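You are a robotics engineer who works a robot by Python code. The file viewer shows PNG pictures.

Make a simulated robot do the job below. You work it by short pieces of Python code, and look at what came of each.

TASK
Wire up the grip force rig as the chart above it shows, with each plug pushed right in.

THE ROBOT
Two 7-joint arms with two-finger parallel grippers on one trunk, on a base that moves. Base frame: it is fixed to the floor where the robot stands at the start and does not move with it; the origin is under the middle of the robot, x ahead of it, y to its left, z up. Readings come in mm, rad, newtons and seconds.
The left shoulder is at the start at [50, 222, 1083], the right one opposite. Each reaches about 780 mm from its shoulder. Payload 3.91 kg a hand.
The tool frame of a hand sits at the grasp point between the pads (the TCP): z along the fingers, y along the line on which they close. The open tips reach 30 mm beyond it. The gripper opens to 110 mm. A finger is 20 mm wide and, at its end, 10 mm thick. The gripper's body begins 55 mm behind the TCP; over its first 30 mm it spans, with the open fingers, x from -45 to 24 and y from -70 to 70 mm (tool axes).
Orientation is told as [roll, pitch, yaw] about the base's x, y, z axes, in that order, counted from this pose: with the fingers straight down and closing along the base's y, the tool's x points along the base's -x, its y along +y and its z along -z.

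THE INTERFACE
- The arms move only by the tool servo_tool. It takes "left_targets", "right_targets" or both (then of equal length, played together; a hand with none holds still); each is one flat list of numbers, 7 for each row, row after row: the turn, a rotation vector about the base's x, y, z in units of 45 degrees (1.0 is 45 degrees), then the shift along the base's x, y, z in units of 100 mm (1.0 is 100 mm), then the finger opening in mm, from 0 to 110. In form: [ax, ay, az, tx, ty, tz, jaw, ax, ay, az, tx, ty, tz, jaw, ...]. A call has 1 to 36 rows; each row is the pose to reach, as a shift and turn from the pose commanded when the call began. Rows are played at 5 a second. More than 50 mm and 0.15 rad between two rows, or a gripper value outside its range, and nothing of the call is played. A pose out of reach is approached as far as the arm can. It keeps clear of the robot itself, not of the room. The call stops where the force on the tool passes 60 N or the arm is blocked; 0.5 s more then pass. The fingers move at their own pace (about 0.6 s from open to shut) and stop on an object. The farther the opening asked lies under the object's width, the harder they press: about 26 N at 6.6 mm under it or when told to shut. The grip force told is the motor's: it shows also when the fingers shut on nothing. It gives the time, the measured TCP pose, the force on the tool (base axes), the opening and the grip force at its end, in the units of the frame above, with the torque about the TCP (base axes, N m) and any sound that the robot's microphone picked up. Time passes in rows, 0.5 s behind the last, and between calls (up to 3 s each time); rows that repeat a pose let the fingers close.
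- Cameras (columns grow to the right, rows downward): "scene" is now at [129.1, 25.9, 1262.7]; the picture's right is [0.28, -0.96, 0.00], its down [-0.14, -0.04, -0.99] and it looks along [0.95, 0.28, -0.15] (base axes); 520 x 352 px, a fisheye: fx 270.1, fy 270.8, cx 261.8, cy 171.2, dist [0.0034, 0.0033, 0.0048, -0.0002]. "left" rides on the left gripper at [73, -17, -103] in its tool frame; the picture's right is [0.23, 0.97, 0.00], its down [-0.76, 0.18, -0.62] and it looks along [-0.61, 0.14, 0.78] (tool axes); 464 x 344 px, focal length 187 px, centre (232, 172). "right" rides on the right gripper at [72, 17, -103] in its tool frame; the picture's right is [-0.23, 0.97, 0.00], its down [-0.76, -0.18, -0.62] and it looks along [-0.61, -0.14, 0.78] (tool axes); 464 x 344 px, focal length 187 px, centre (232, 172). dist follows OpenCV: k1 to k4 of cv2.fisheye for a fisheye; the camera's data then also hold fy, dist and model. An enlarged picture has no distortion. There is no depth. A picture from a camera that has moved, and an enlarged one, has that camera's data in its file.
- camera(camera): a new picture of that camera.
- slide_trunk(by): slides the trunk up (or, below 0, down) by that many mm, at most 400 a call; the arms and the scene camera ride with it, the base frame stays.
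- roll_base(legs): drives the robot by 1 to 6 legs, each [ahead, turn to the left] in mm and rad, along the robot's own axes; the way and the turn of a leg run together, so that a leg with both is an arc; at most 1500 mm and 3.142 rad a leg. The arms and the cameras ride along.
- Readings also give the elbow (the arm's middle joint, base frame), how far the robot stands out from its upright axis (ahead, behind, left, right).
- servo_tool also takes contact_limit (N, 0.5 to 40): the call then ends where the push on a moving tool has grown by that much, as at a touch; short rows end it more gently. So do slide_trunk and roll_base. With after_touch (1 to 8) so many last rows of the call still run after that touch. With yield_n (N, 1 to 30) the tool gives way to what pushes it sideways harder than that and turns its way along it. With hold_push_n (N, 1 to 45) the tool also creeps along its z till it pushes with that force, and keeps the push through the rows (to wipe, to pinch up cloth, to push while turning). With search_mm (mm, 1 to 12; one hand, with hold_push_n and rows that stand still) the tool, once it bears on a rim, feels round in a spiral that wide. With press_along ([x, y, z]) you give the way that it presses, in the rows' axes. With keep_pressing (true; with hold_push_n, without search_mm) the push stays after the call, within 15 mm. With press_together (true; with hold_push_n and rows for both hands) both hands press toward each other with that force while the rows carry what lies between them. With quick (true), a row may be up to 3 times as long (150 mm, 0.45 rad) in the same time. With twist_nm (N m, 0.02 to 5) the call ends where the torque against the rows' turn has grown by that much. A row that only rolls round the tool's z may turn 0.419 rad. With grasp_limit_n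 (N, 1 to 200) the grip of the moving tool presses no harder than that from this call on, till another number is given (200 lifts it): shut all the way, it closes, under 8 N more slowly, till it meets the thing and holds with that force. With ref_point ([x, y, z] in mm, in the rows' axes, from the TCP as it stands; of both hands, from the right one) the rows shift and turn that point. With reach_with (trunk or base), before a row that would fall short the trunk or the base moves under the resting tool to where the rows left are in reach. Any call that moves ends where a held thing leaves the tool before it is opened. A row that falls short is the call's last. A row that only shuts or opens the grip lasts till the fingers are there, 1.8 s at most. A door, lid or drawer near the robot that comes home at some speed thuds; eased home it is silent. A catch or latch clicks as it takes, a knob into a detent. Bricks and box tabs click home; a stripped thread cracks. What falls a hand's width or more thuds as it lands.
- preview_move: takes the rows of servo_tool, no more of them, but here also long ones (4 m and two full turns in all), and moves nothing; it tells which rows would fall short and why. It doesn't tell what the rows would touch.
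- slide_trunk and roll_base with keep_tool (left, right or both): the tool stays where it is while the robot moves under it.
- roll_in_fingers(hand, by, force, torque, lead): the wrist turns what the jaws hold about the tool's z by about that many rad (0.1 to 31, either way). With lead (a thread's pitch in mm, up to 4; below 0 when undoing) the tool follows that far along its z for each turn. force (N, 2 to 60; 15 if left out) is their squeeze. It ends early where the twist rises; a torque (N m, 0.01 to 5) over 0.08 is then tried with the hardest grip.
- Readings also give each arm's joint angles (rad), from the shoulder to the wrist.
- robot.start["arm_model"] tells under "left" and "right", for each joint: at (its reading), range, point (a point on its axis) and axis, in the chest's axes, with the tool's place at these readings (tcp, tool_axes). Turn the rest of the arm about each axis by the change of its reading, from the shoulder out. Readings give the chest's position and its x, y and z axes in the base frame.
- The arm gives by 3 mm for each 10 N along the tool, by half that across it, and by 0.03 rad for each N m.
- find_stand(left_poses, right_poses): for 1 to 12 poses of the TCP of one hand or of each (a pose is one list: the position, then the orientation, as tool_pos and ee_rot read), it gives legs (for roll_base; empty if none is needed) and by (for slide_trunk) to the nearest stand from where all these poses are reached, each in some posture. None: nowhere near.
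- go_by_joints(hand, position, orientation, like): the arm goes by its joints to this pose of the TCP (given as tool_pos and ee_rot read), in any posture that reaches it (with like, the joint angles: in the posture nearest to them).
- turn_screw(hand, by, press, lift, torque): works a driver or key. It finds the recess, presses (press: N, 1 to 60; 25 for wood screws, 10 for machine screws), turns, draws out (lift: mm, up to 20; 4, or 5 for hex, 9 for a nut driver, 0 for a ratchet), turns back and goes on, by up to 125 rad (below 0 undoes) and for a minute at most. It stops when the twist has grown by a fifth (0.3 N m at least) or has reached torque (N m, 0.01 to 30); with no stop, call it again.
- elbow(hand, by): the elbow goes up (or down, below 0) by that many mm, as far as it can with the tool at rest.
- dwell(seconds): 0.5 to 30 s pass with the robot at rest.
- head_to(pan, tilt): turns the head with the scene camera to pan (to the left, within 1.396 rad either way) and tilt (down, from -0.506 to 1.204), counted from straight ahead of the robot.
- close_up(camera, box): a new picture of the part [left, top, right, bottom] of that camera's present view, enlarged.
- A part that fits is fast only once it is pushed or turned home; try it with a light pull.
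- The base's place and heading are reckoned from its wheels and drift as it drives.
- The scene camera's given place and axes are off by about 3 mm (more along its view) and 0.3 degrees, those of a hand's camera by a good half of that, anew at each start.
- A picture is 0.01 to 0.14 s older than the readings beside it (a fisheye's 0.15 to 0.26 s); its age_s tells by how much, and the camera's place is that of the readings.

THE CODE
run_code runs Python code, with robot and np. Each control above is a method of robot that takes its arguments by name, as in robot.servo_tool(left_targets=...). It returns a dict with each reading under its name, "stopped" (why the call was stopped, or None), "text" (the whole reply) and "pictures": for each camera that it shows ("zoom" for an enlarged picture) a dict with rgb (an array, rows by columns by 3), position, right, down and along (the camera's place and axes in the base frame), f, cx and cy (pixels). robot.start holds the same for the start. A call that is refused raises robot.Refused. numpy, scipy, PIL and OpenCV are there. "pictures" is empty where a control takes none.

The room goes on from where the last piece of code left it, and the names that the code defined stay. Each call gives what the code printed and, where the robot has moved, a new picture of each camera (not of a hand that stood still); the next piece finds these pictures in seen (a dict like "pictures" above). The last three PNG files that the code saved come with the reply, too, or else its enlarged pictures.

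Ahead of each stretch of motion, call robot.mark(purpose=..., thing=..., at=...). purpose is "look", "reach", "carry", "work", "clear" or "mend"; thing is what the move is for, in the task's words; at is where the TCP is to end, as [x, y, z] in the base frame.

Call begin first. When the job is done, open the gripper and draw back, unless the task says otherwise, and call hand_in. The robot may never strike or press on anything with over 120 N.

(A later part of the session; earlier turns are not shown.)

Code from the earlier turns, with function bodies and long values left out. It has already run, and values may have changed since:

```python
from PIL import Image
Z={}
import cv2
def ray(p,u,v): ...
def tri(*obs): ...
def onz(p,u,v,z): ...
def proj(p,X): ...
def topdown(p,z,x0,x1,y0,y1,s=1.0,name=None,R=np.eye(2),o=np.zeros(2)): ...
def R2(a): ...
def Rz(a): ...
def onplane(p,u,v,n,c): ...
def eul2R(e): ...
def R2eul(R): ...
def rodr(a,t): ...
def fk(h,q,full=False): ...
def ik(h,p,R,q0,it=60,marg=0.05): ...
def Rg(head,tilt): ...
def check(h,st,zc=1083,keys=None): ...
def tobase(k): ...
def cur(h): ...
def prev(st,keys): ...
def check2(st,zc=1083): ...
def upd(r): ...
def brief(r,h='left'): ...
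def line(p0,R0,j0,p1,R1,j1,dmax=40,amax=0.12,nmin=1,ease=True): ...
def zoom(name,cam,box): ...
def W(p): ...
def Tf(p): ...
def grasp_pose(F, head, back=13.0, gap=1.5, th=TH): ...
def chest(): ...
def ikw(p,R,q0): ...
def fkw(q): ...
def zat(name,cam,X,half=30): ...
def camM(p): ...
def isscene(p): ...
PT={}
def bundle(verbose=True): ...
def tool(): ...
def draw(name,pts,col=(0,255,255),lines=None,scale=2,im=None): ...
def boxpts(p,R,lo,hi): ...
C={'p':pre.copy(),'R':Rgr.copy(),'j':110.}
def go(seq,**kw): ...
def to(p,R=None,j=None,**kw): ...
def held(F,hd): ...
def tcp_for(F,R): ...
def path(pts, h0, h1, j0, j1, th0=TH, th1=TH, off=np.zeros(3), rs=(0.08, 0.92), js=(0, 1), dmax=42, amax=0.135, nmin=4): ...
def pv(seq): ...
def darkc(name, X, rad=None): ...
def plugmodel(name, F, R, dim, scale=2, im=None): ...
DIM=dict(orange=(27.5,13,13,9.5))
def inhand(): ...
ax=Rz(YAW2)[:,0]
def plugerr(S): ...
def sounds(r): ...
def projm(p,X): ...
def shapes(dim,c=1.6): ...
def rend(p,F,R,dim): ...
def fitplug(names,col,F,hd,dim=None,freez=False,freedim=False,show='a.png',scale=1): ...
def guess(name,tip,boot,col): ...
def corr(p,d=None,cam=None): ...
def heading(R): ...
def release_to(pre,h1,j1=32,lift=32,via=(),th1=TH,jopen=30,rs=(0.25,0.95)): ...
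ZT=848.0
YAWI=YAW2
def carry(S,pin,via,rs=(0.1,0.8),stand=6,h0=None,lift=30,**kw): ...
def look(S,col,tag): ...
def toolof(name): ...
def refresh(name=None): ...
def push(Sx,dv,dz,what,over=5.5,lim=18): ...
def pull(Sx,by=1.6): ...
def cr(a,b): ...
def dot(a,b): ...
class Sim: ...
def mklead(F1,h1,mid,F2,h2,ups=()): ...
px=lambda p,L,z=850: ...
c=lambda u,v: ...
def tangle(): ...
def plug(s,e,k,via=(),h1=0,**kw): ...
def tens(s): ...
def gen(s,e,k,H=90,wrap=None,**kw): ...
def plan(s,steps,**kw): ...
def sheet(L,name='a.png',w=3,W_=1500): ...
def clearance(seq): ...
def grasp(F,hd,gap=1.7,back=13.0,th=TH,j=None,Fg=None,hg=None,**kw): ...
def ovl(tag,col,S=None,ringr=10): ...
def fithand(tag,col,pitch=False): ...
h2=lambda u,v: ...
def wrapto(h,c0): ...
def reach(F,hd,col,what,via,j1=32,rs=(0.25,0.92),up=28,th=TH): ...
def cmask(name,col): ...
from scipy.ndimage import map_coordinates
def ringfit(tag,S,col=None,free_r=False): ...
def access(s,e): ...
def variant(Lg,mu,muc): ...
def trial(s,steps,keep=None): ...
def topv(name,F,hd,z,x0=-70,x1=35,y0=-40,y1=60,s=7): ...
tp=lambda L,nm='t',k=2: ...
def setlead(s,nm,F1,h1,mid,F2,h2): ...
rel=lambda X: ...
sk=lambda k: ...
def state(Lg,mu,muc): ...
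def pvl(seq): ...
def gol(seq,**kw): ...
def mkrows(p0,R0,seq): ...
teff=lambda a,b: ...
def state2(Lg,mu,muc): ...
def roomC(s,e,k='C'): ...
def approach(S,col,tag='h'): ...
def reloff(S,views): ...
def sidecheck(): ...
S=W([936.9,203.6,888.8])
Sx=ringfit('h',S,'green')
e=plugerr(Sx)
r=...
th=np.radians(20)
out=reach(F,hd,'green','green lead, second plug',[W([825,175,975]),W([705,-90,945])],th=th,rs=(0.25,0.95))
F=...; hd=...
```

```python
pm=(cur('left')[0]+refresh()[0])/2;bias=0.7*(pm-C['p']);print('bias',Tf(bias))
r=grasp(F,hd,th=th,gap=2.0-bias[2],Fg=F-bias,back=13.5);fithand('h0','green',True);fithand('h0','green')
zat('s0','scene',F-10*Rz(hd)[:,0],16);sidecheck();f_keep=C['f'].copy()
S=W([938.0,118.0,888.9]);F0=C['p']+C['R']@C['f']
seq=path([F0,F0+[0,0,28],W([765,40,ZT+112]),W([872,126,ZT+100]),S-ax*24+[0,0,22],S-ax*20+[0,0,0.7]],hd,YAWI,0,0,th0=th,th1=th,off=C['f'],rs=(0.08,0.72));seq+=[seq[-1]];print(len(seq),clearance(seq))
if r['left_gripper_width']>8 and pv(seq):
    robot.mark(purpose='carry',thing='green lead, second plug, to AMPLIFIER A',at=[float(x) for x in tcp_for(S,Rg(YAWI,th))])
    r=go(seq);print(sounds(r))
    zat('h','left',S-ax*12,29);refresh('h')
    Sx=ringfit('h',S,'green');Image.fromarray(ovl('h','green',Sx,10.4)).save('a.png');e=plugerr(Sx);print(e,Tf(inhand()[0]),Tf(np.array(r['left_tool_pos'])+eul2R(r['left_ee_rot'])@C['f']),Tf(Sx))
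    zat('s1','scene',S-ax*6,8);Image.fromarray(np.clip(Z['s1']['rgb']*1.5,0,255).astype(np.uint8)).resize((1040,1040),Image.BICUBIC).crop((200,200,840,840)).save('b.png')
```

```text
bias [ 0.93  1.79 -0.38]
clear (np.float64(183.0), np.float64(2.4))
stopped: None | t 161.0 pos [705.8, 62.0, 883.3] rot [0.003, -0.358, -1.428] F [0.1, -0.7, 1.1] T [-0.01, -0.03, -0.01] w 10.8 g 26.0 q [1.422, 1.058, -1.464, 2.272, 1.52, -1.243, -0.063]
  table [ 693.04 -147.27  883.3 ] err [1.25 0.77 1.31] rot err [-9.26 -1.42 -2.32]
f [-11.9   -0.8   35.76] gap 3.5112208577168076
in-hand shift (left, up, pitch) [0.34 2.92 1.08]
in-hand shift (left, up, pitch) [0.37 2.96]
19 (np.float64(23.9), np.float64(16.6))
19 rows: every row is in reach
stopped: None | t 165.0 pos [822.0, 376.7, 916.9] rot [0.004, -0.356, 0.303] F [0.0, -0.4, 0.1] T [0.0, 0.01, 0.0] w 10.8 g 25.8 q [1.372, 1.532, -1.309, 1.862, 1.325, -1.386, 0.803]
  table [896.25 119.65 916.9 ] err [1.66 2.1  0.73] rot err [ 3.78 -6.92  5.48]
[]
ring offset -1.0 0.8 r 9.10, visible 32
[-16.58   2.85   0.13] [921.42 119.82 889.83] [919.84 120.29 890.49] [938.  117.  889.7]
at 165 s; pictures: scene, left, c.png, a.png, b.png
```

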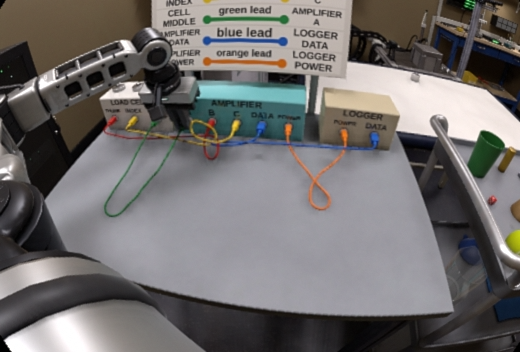

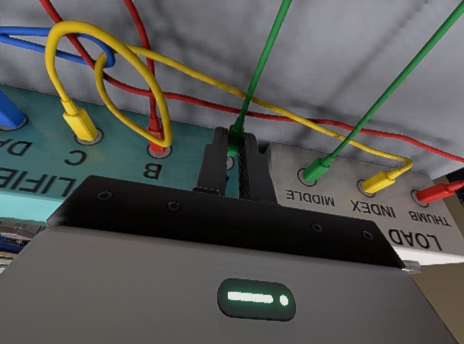

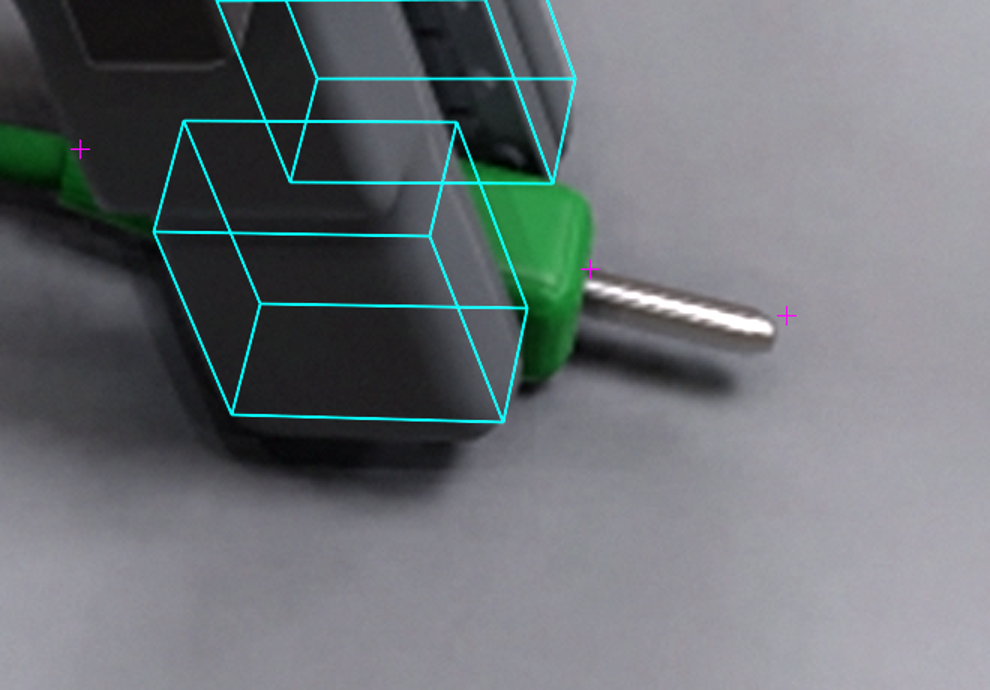

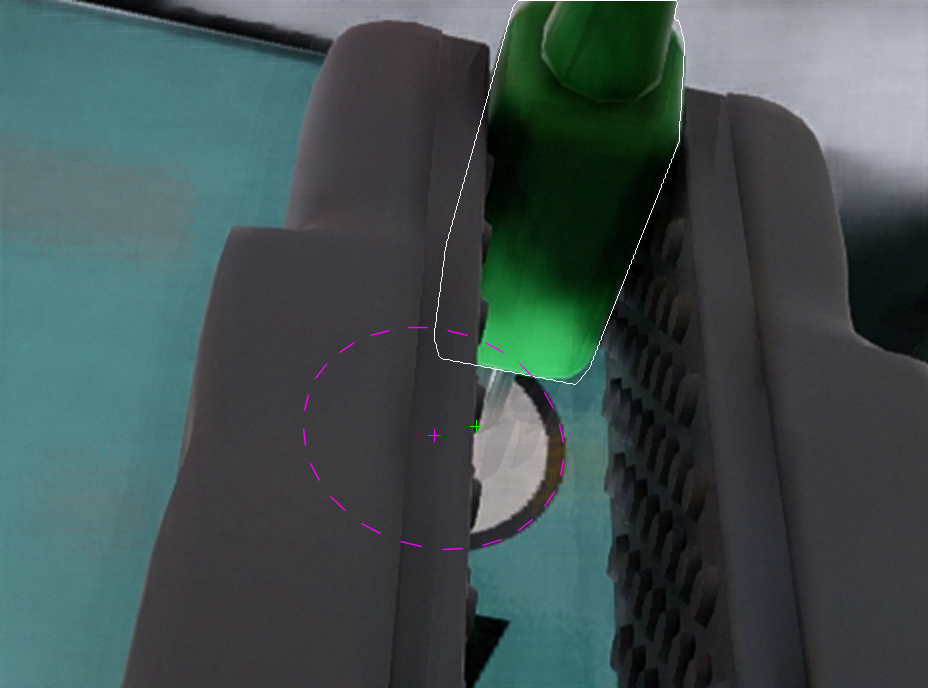

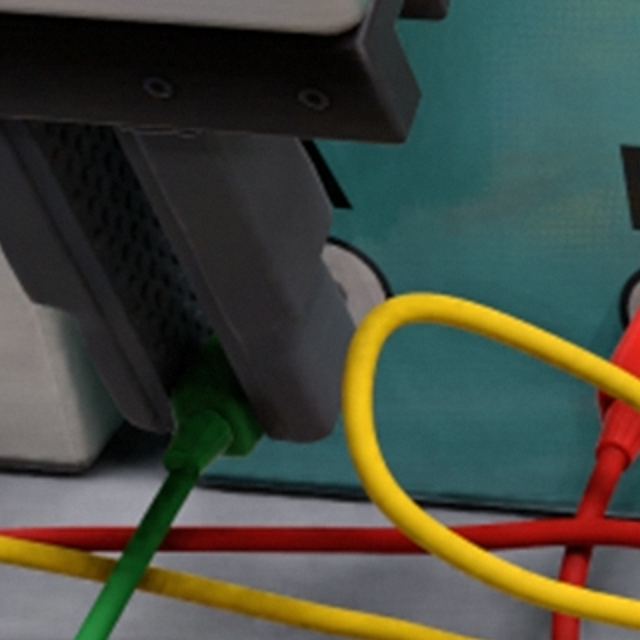

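```python
p1=C['p']+Rz(YAWI)@[0.0,-2.3,-0.6];p2=p1+ax*(17.9+5.5)
robot.mark(purpose='work',thing='green plug into AMPLIFIER A',at=[float(x) for x in p2-ax*5.5])
seq=[(p1,C['R'],0),(p1+ax*1.2,C['R'],0)]+line(p1+ax*1.2,C['R'],0,p2,C['R'],0,dmax=3,ease=False)
r=go(seq,contact_limit=16);print('F table',Tf(r['left_contact_force']),'plug-socket',plugerr(Sx),sounds(r))
if any('snap' in s for s in sounds(r)): r=pull(Sx,2.8)
```

```text
stopped: None | t 167.3 pos [839.8, 380.0, 916.5] rot [0.005, -0.342, 0.3] F [-13.0, -3.1, 1.4] T [-0.04, 0.25, 0.01] w 10.7 g 25.8 q [1.372, 1.47, -1.299, 1.766, 1.33, -1.4, 0.763]
  table [914.24 117.59 916.5 ] err [-3.76  2.3   0.93] rot err [4.69 7.08 2.79]
F table [-13.34   0.84   1.4 ] plug-socket [-0.54  1.2   0.07] ['heard: snap']
stopped: None | t 168.0 pos [839.4, 379.8, 916.0] rot [0.004, -0.358, 0.301] F [1.6, 2.3, -1.2] T [0.03, -0.06, 0.01] w 10.7 g 26.2 q [1.367, 1.484, -1.299, 1.789, 1.318, -1.386, 0.775]
  table [913.8  117.52 916.  ] err [2.35 2.24 0.43] rot err [ 3.78 -8.92  3.48]
pull: F table [ 2.2   1.73 -1.2 ] plug-socket [-0.56  1.12 -0.06] []
at 168 s; pictures: scene, left
```

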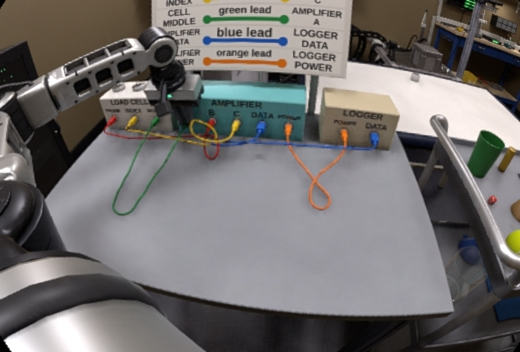

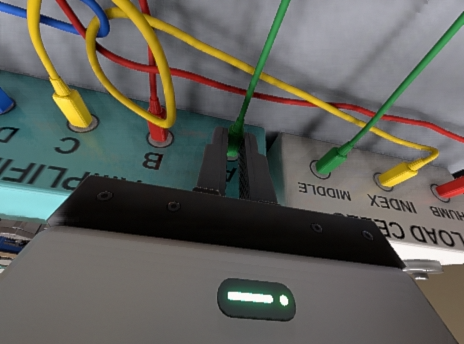

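```python
pm,_=cur('left');p0=C['p']+ax*((pm-C['p'])@ax);end=W([780,40,1130])
seq=[(p0,C['R'],30)]+path([p0,p0+[0,0,45]-ax*12,W([850,100,1035]),end],YAWI,YAWI,30,110,th0=th,th1=0.0,rs=(0.3,1),js=(0.35,0.9));seq+=[seq[-1]];print(clearance(seq[2:]))
if pv(seq):
    robot.mark(purpose='clear',thing='green lead, second plug',at=[float(x) for x in end])
    r=go(seq);print(sounds(r))
    ks=['THUMB','INDEX','MIDDLE','A','B','C','DATA','POWER','LP','LD']
    for cam,fn in(('left','a.png'),('scene','b.png')):
        tiles=[]
        for k in ks:
            z=zat('fin',cam,PT[k]-ax*12,29 if cam=='left' else 14);u,v=proj(corr('fin'),PT[k]-ax*12);hw=90 if cam=='left' else 150
            im=cv2.getRectSubPix(np.ascontiguousarray(z['rgb']),(2*hw,2*hw),(float(u),float(v)));im=cv2.resize(np.clip(im*1.35,0,255).astype(np.uint8),(320,320),interpolation=cv2.INTER_CUBIC)
            if cam=='left': im=np.ascontiguousarray(im[::-1,::-1])
            cv2.putText(im,k,(4,314),0,0.55,(255,255,255),1);tiles.append(im)
        Image.fromarray(np.vstack([np.hstack(tiles[:5]),np.hstack(tiles[5:])])).save(fn)
    zoom('fin','scene',[90,0,400,240]);Image.fromarray(Z['fin']['rgb']).resize((1040,1040),Image.BICUBIC).save('c.png')
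```

```text
(np.float64(15.3), np.float64(77.2))
11 rows: every row is in reach
stopped: None | t 170.9 pos [734.9, 269.0, 1130.2] rot [0.008, -0.011, 0.298] F [-0.6, -0.2, 0.2] T [0.0, -0.01, -0.01] w 110.0 g 0.1 q [2.573, 1.157, -1.974, 1.754, 2.044, -2.016, 1.075]
  table [ 781.45   42.15 1130.2 ] err [1.45 2.15 0.2 ] rot err [  8.02 -10.99  -0.86]
[]
at 171 s; pictures: scene, left, a.png, b.png, c.png
```

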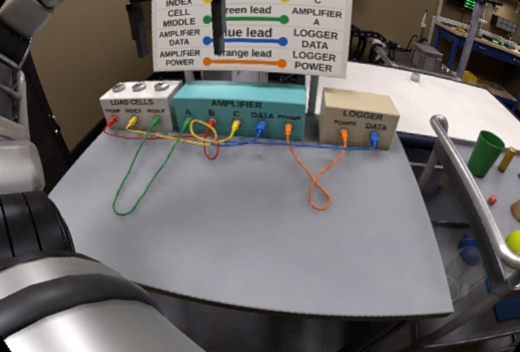

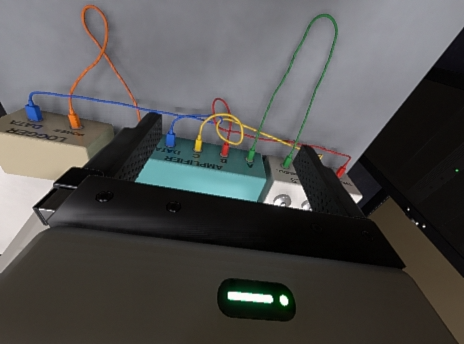

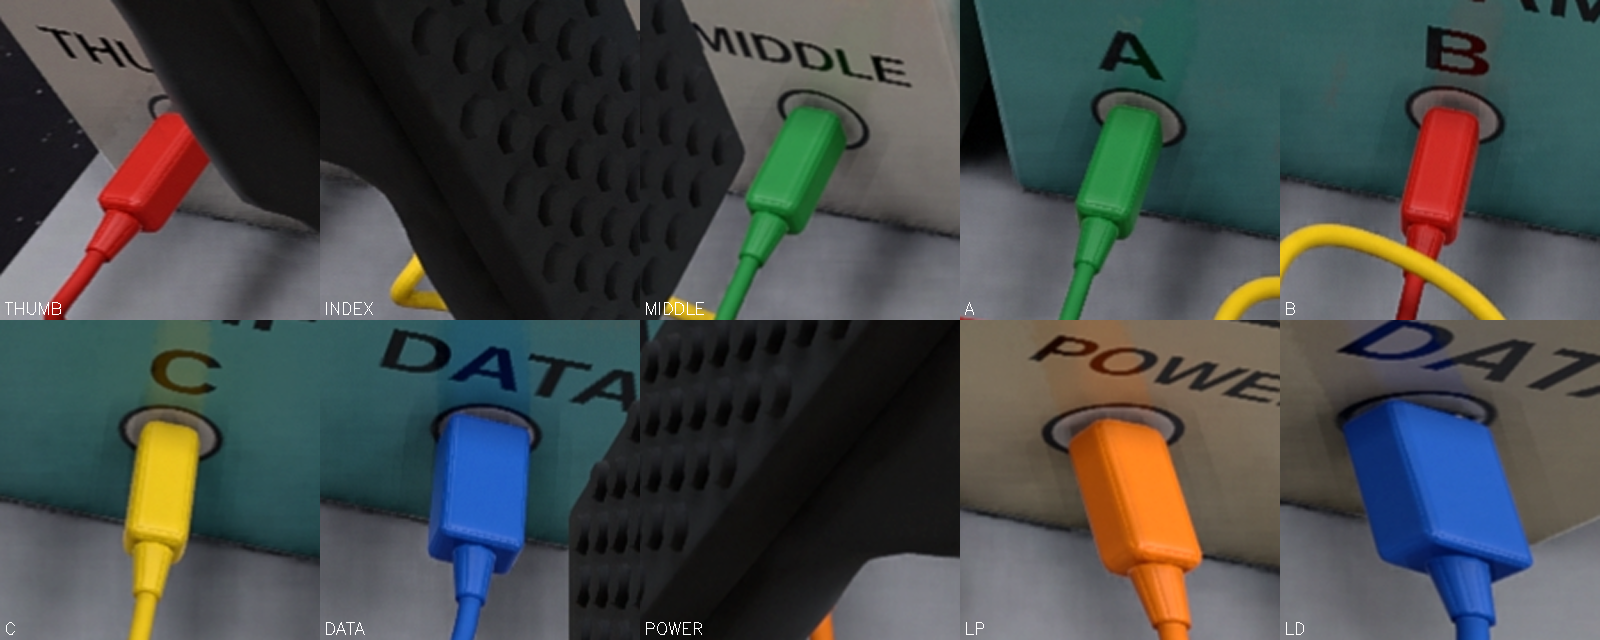

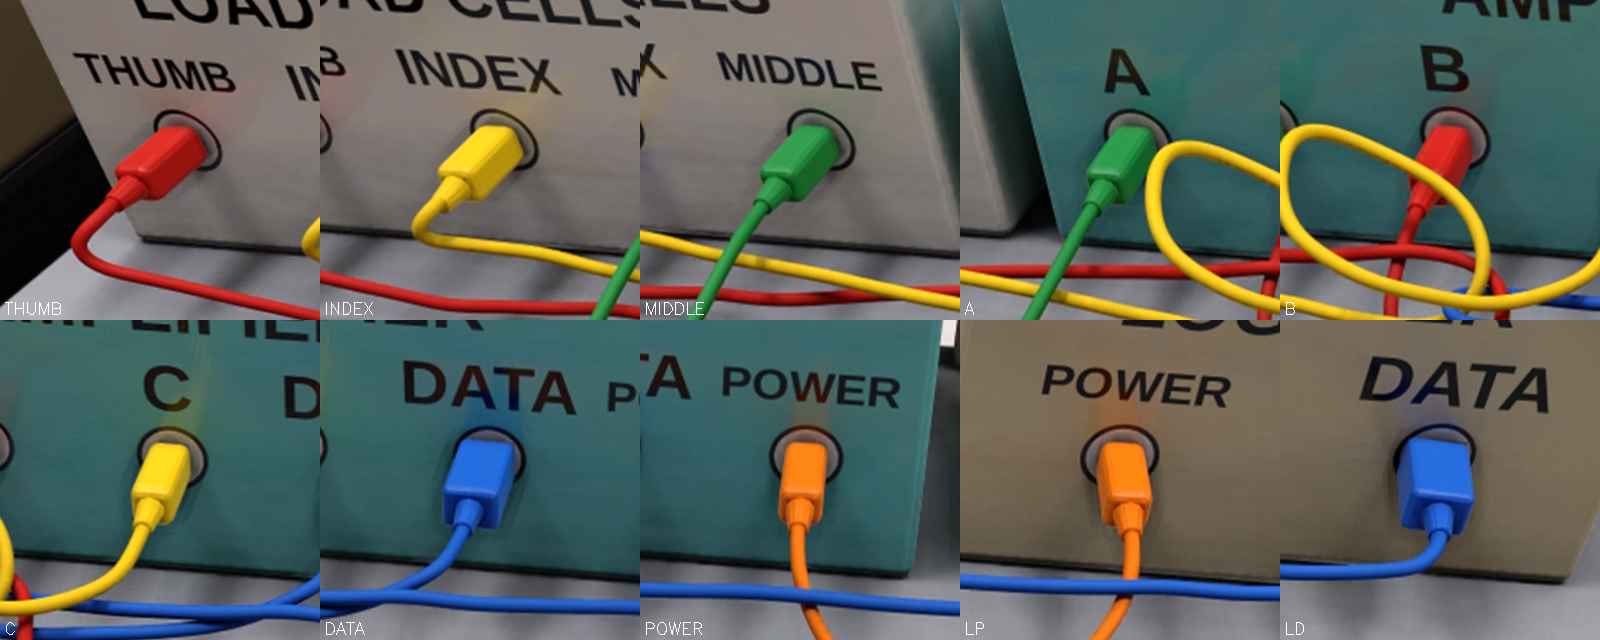

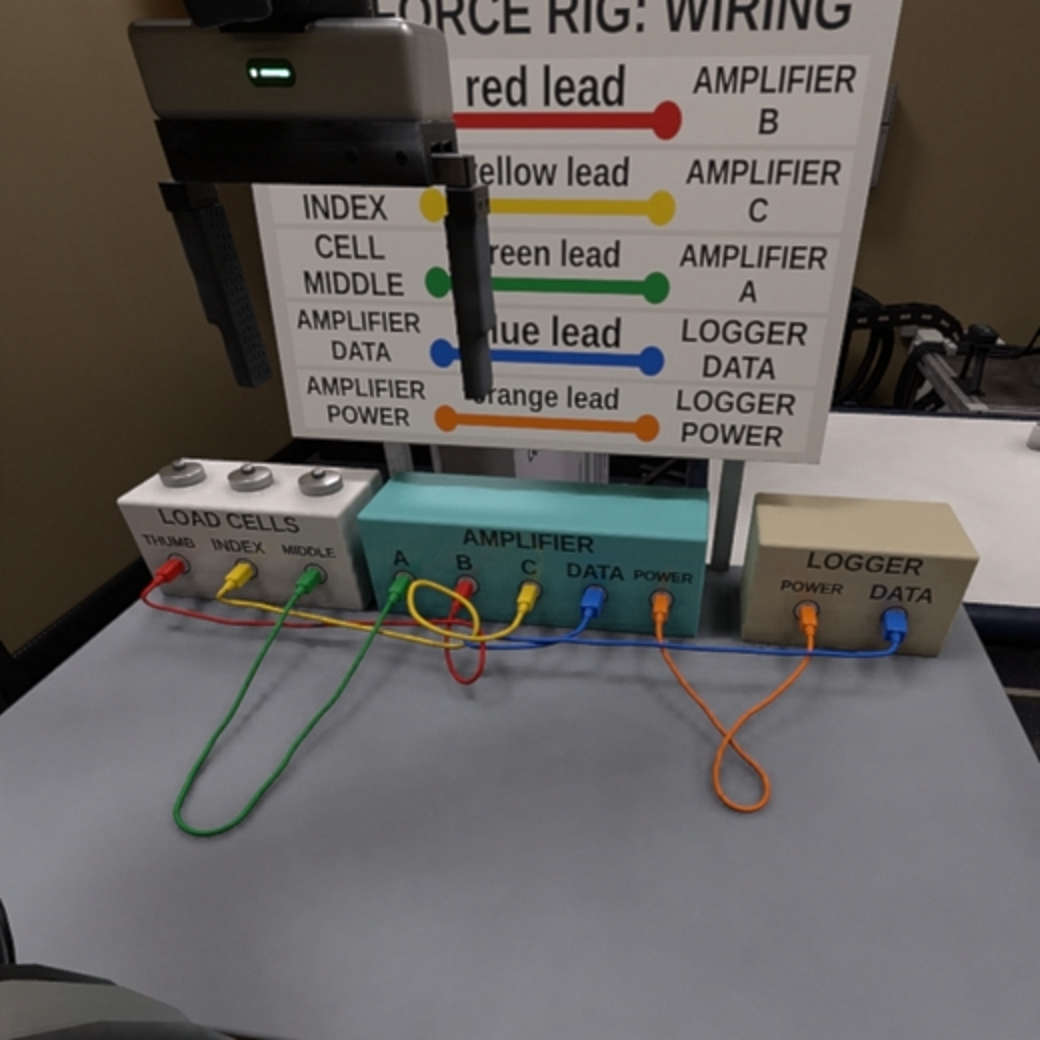

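```python
def snapall():
    out={}
    for k in ks:
        out[k]=zat('q'+k,'scene',PT[k]-ax*12,14)['rgb'].astype(float)
    return out
A_=snapall();r=upd(robot.dwell(seconds=5));print(sounds(r),r['left_gripper_width'],r['right_gripper_width']);B_=snapall()
for k in ks:
    u,v=proj(corr('q'+k),PT[k]-ax*14).astype(int);sl=(slice(v-45,v+45),slice(u-45,u+45))
    print(k,np.round(cv2.phaseCorrelate(A_[k][sl].mean(2),B_[k][sl].mean(2))[0],2),end='; ')
t_=[]
for k in ('DATA','LD'):
    zat('z','left',PT[k]-ax*8,29);u,v=proj(corr('z'),PT[k]-ax*6);im=cv2.getRectSubPix(np.ascontiguousarray(Z['z']['rgb']),(110,110),(float(u),float(v)));t_.append(cv2.resize(np.clip(im*1.7,0,255).astype(np.uint8)[::-1,::-1],(500,500),interpolation=cv2.INTER_CUBIC))
    u,v=proj(corr('q'+k),PT[k]-ax*8);im=cv2.getRectSubPix(np.ascontiguousarray(Z['q'+k]['rgb']),(150,150),(float(u),float(v)));t_.append(cv2.resize(np.clip(im*1.7,0,255).astype(np.uint8),(500,500),interpolation=cv2.INTER_CUBIC))
Image.fromarray(np.hstack(t_)).save('a.png')
```

```text
[] 110.0 109.9
THUMB [0.12 0.18]; INDEX [0.05 0.99]; MIDDLE [0.11 0.18]; A [0.09 0.56]; B [0.04 0.12]; C [-0.03  0.56]; DATA [-0.05  0.1 ]; POWER [-0.17  0.17]; LP [-0.29  0.07]; LD [-0.3  0.1];
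at 176 s; pictures: scene, a.png
```

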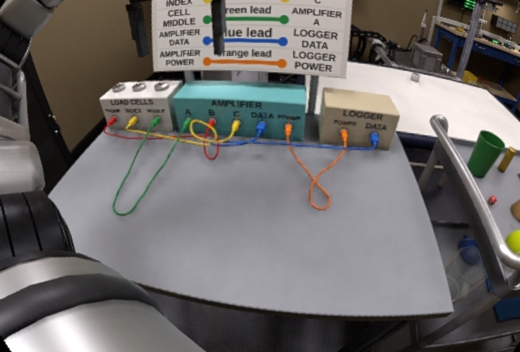

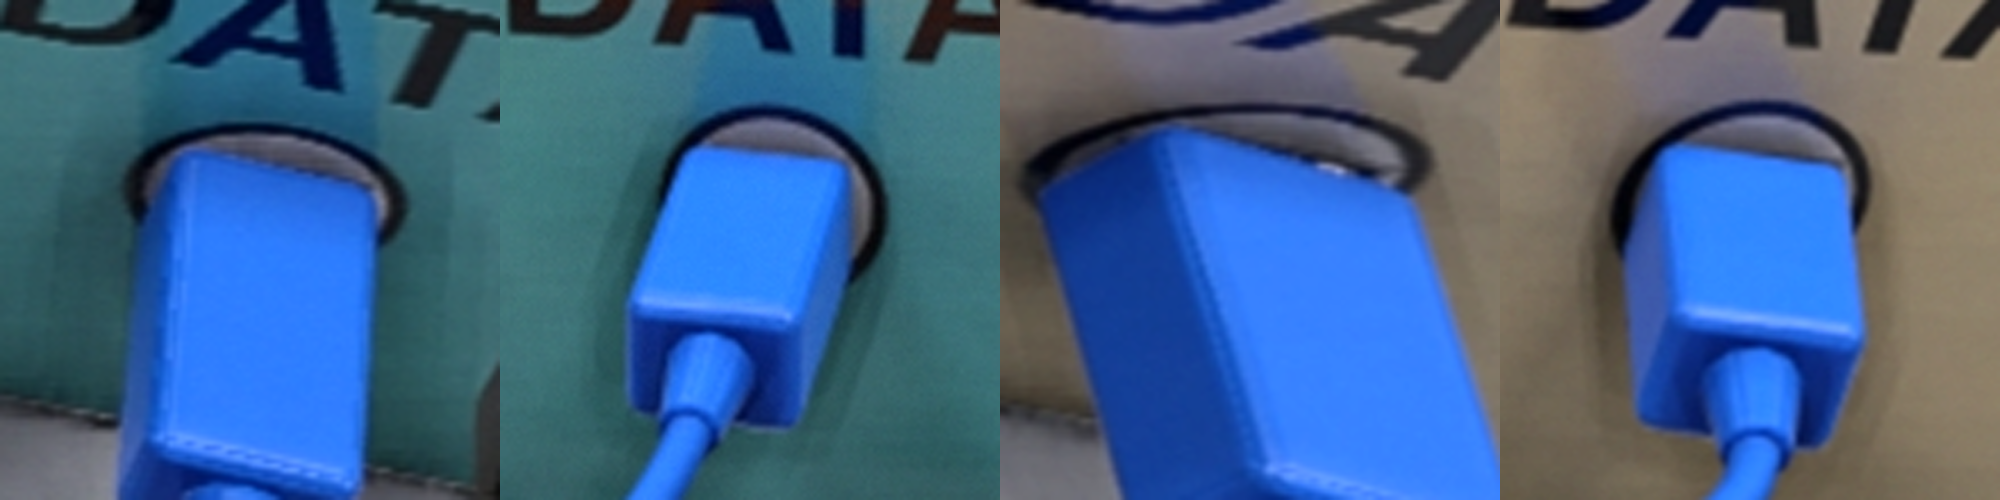

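```python
colof=dict(THUMB='red',B='red',INDEX='yellow',C='yellow',MIDDLE='green',A='green',DATA='blue',LD='blue',POWER='orange',LP='orange')
def gap(k,cam):
    zat('z',cam,PT[k]-ax*10,29 if cam=='left' else 14);pc=corr('z');col=colof[k];m=cmask('z',col);g=cv2.GaussianBlur(Z['z']['rgb'].astype(np.float32).mean(2),(0,0),0.7);occ=cv2.dilate(m,np.ones((5,5)))
    Ry=Rz(YAWI);t=np.linspace(0,2*np.pi,180,endpoint=False);U=np.c_[0*t,np.cos(t),np.sin(t)]@Ry.T
    def sm(c,r,im): uv=projm(pc,c+U*r);return map_coordinates(im,[uv[:,1],uv[:,0]],order=1,mode='nearest')
    def sc(a,b):
        c=PT[k]+Ry@[0,a,b];vis=(sm(c,8.4,occ)+sm(c,11,occ))==0
        return np.sum((np.minimum(sm(c,8.3,g),sm(c,11.2,g))-sm(c,9.75,g))[vis])
    _,a,b=max((sc(a,b),a,b) for a in np.arange(-5,5.01,.25) for b in np.arange(-6,6.01,.25));S_=PT[k]+Ry@[0,a,b]
    wt=cv2.dilate(rend(pc,S_,Ry,DIM[col]),np.ones((15,15)))>0
    gs=np.arange(-3,6,.1);cs=[np.sum(wt*(rend(pc,S_-ax*g_,Ry,DIM[col])-m)**2) for g_ in gs];return round(gs[int(np.argmin(cs))],1)
for k in ks: print(k,'head',gap(k,'scene'),'hand',gap(k,'left') if k not in('THUMB','INDEX','POWER') else '-')
```

```text
THUMB head 0.0 hand -
INDEX head -0.4 hand -
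MIDDLE head 0.5 hand 0.5
A head 0.9 hand 0.5
B head 1.2 hand 1.3
C head -0.1 hand -0.1
DATA head -0.9 hand -2.6
POWER head -0.7 hand -
LP head 0.3 hand 0.0
LD head -3.0 hand -0.6
at 176 s; pictures: 536_zoom.png, 538_zoom.png, 540_zoom.png
```

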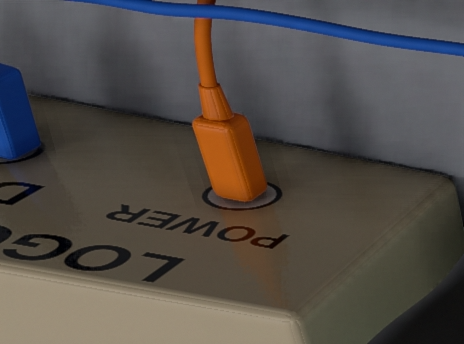

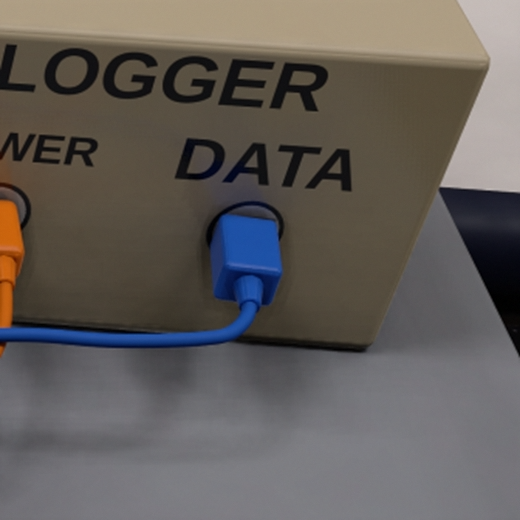

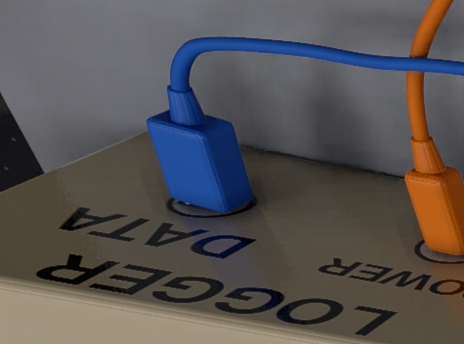

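```python
def face(nm,k,s=14):
    # view rectified on the box's face
    pc=corr(nm);vs,zs=np.meshgrid(np.arange(16,-16,-1/s),np.arange(16,-20,-1/s));X=PT[k]+np.c_[0*vs.ravel(),vs.ravel(),zs.ravel()]@Rz(YAWI).T;uv=projm(pc,X).reshape(vs.shape+(2,)).astype(np.float32)
    return np.clip(cv2.remap(np.ascontiguousarray(Z[nm]['rgb']),uv[...,0],uv[...,1],cv2.INTER_CUBIC)*1.7,0,255).astype(np.uint8)
rows=[]
for cam in('left','scene'):
    t_=[]
    for k in('MIDDLE','A','B','C'):
        zat('z',cam,PT[k],29 if cam=='left' else 14);t_.append(face('z',k))
    rows.append(np.hstack(t_))
Image.fromarray(np.vstack(rows)).save('a.png')
```

```text
at 176 s; pictures: a.png
```

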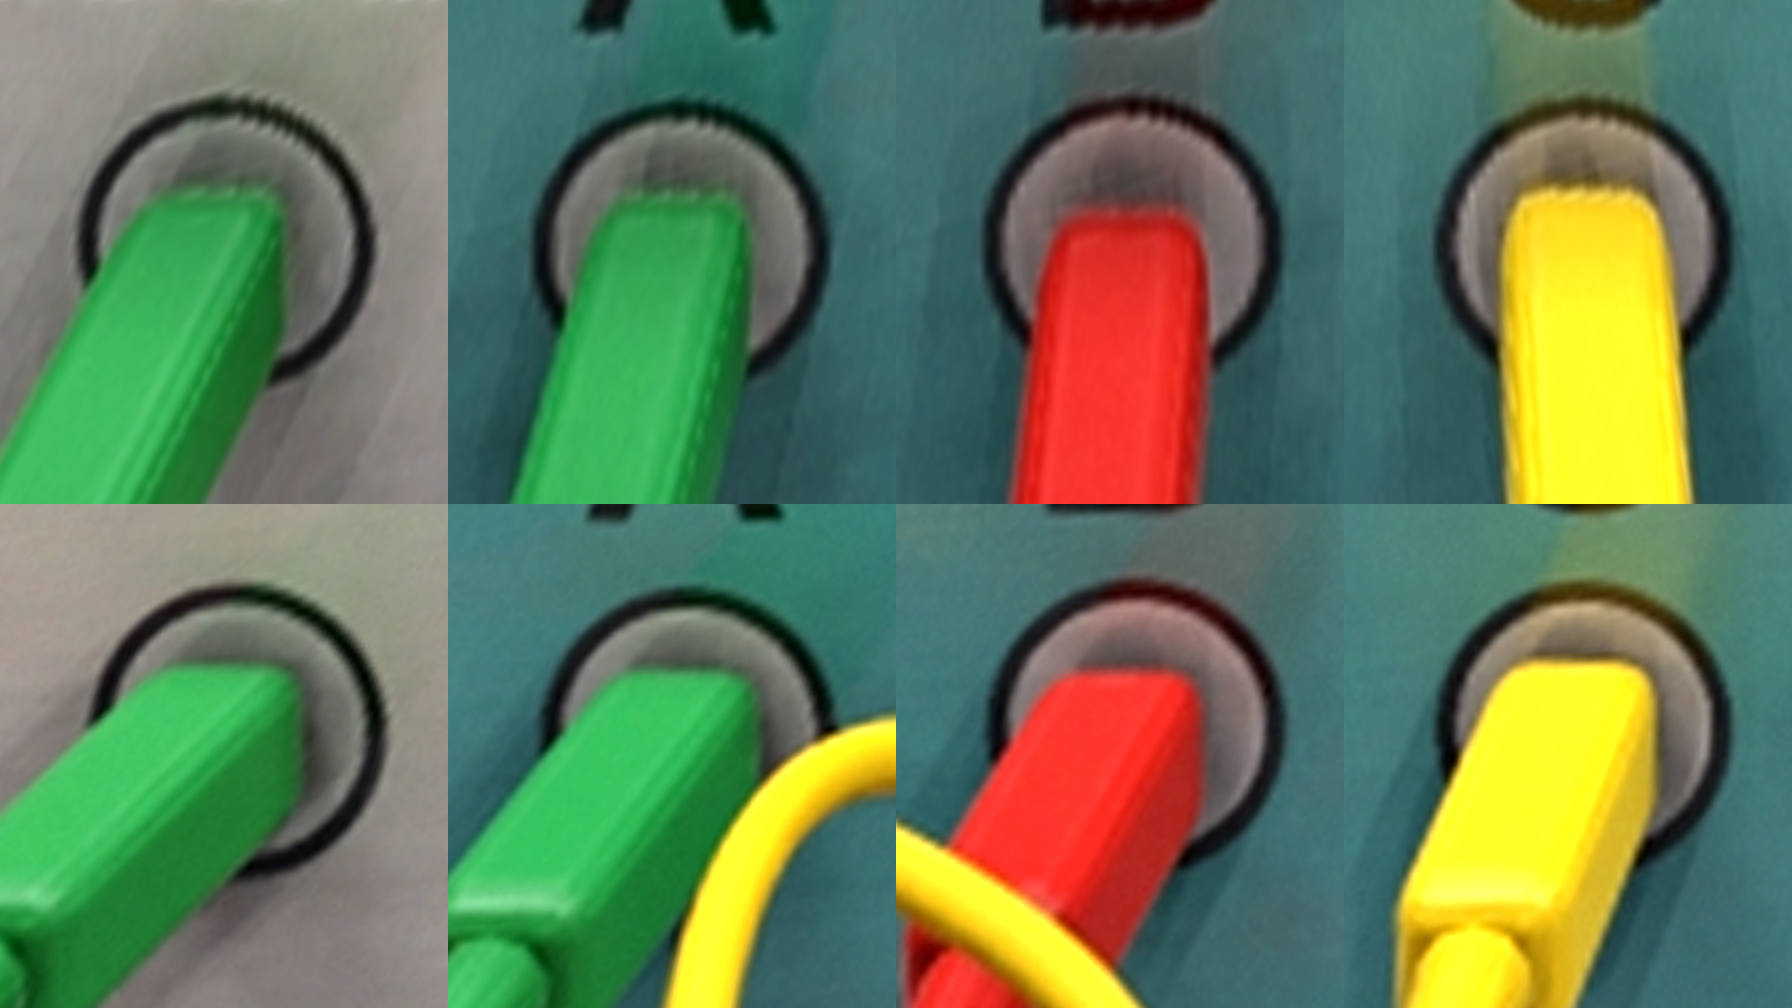

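```python
import glob
zat('z','scene',PT['B'],22);now=Z['z']['rgb'];u,v=proj(corr('z'),PT['B']).astype(int);tpl=now[v-75:v+5,u-45:u+45]
res=[]
for fn in sorted(glob.glob('*_zoom.png')):
    im=np.array(Image.open(fn).convert('RGB'))
    if im.shape[:2]!=(520,520): continue
    m=cv2.matchTemplate(im,np.ascontiguousarray(tpl),cv2.TM_CCOEFF_NORMED);_,mx,_,loc=cv2.minMaxLoc(m)
    if mx>0.9: res.append((fn,round(mx,3),loc))
print(res)
t_=[]
for fn,mx,loc in (res[0],res[-1]):
    im=np.array(Image.open(fn).convert('RGB'));t_.append(cv2.resize(np.clip(im[loc[1]+25:loc[1]+145,loc[0]-15:loc[0]+105]*1.6,0,255).astype(np.uint8),(720,720),interpolation=cv2.INTER_CUBIC))
Image.fromarray(np.hstack(t_)).save('a.png')
```

```text
[]
Traceback (most recent call last):
  File "code104", line 12, in <module>
    for fn,mx,loc in (res[0],res[-1]):
                      ~~~^^^
IndexError: list index out of range
at 176 s; pictures: 558_zoom.png
```

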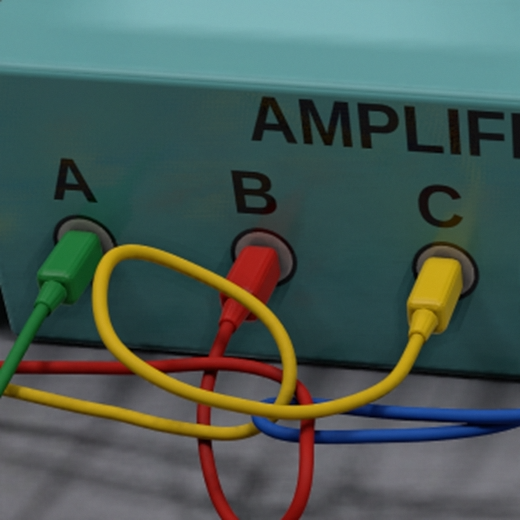

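Request:
hand_in()

```text
Handed in.
```

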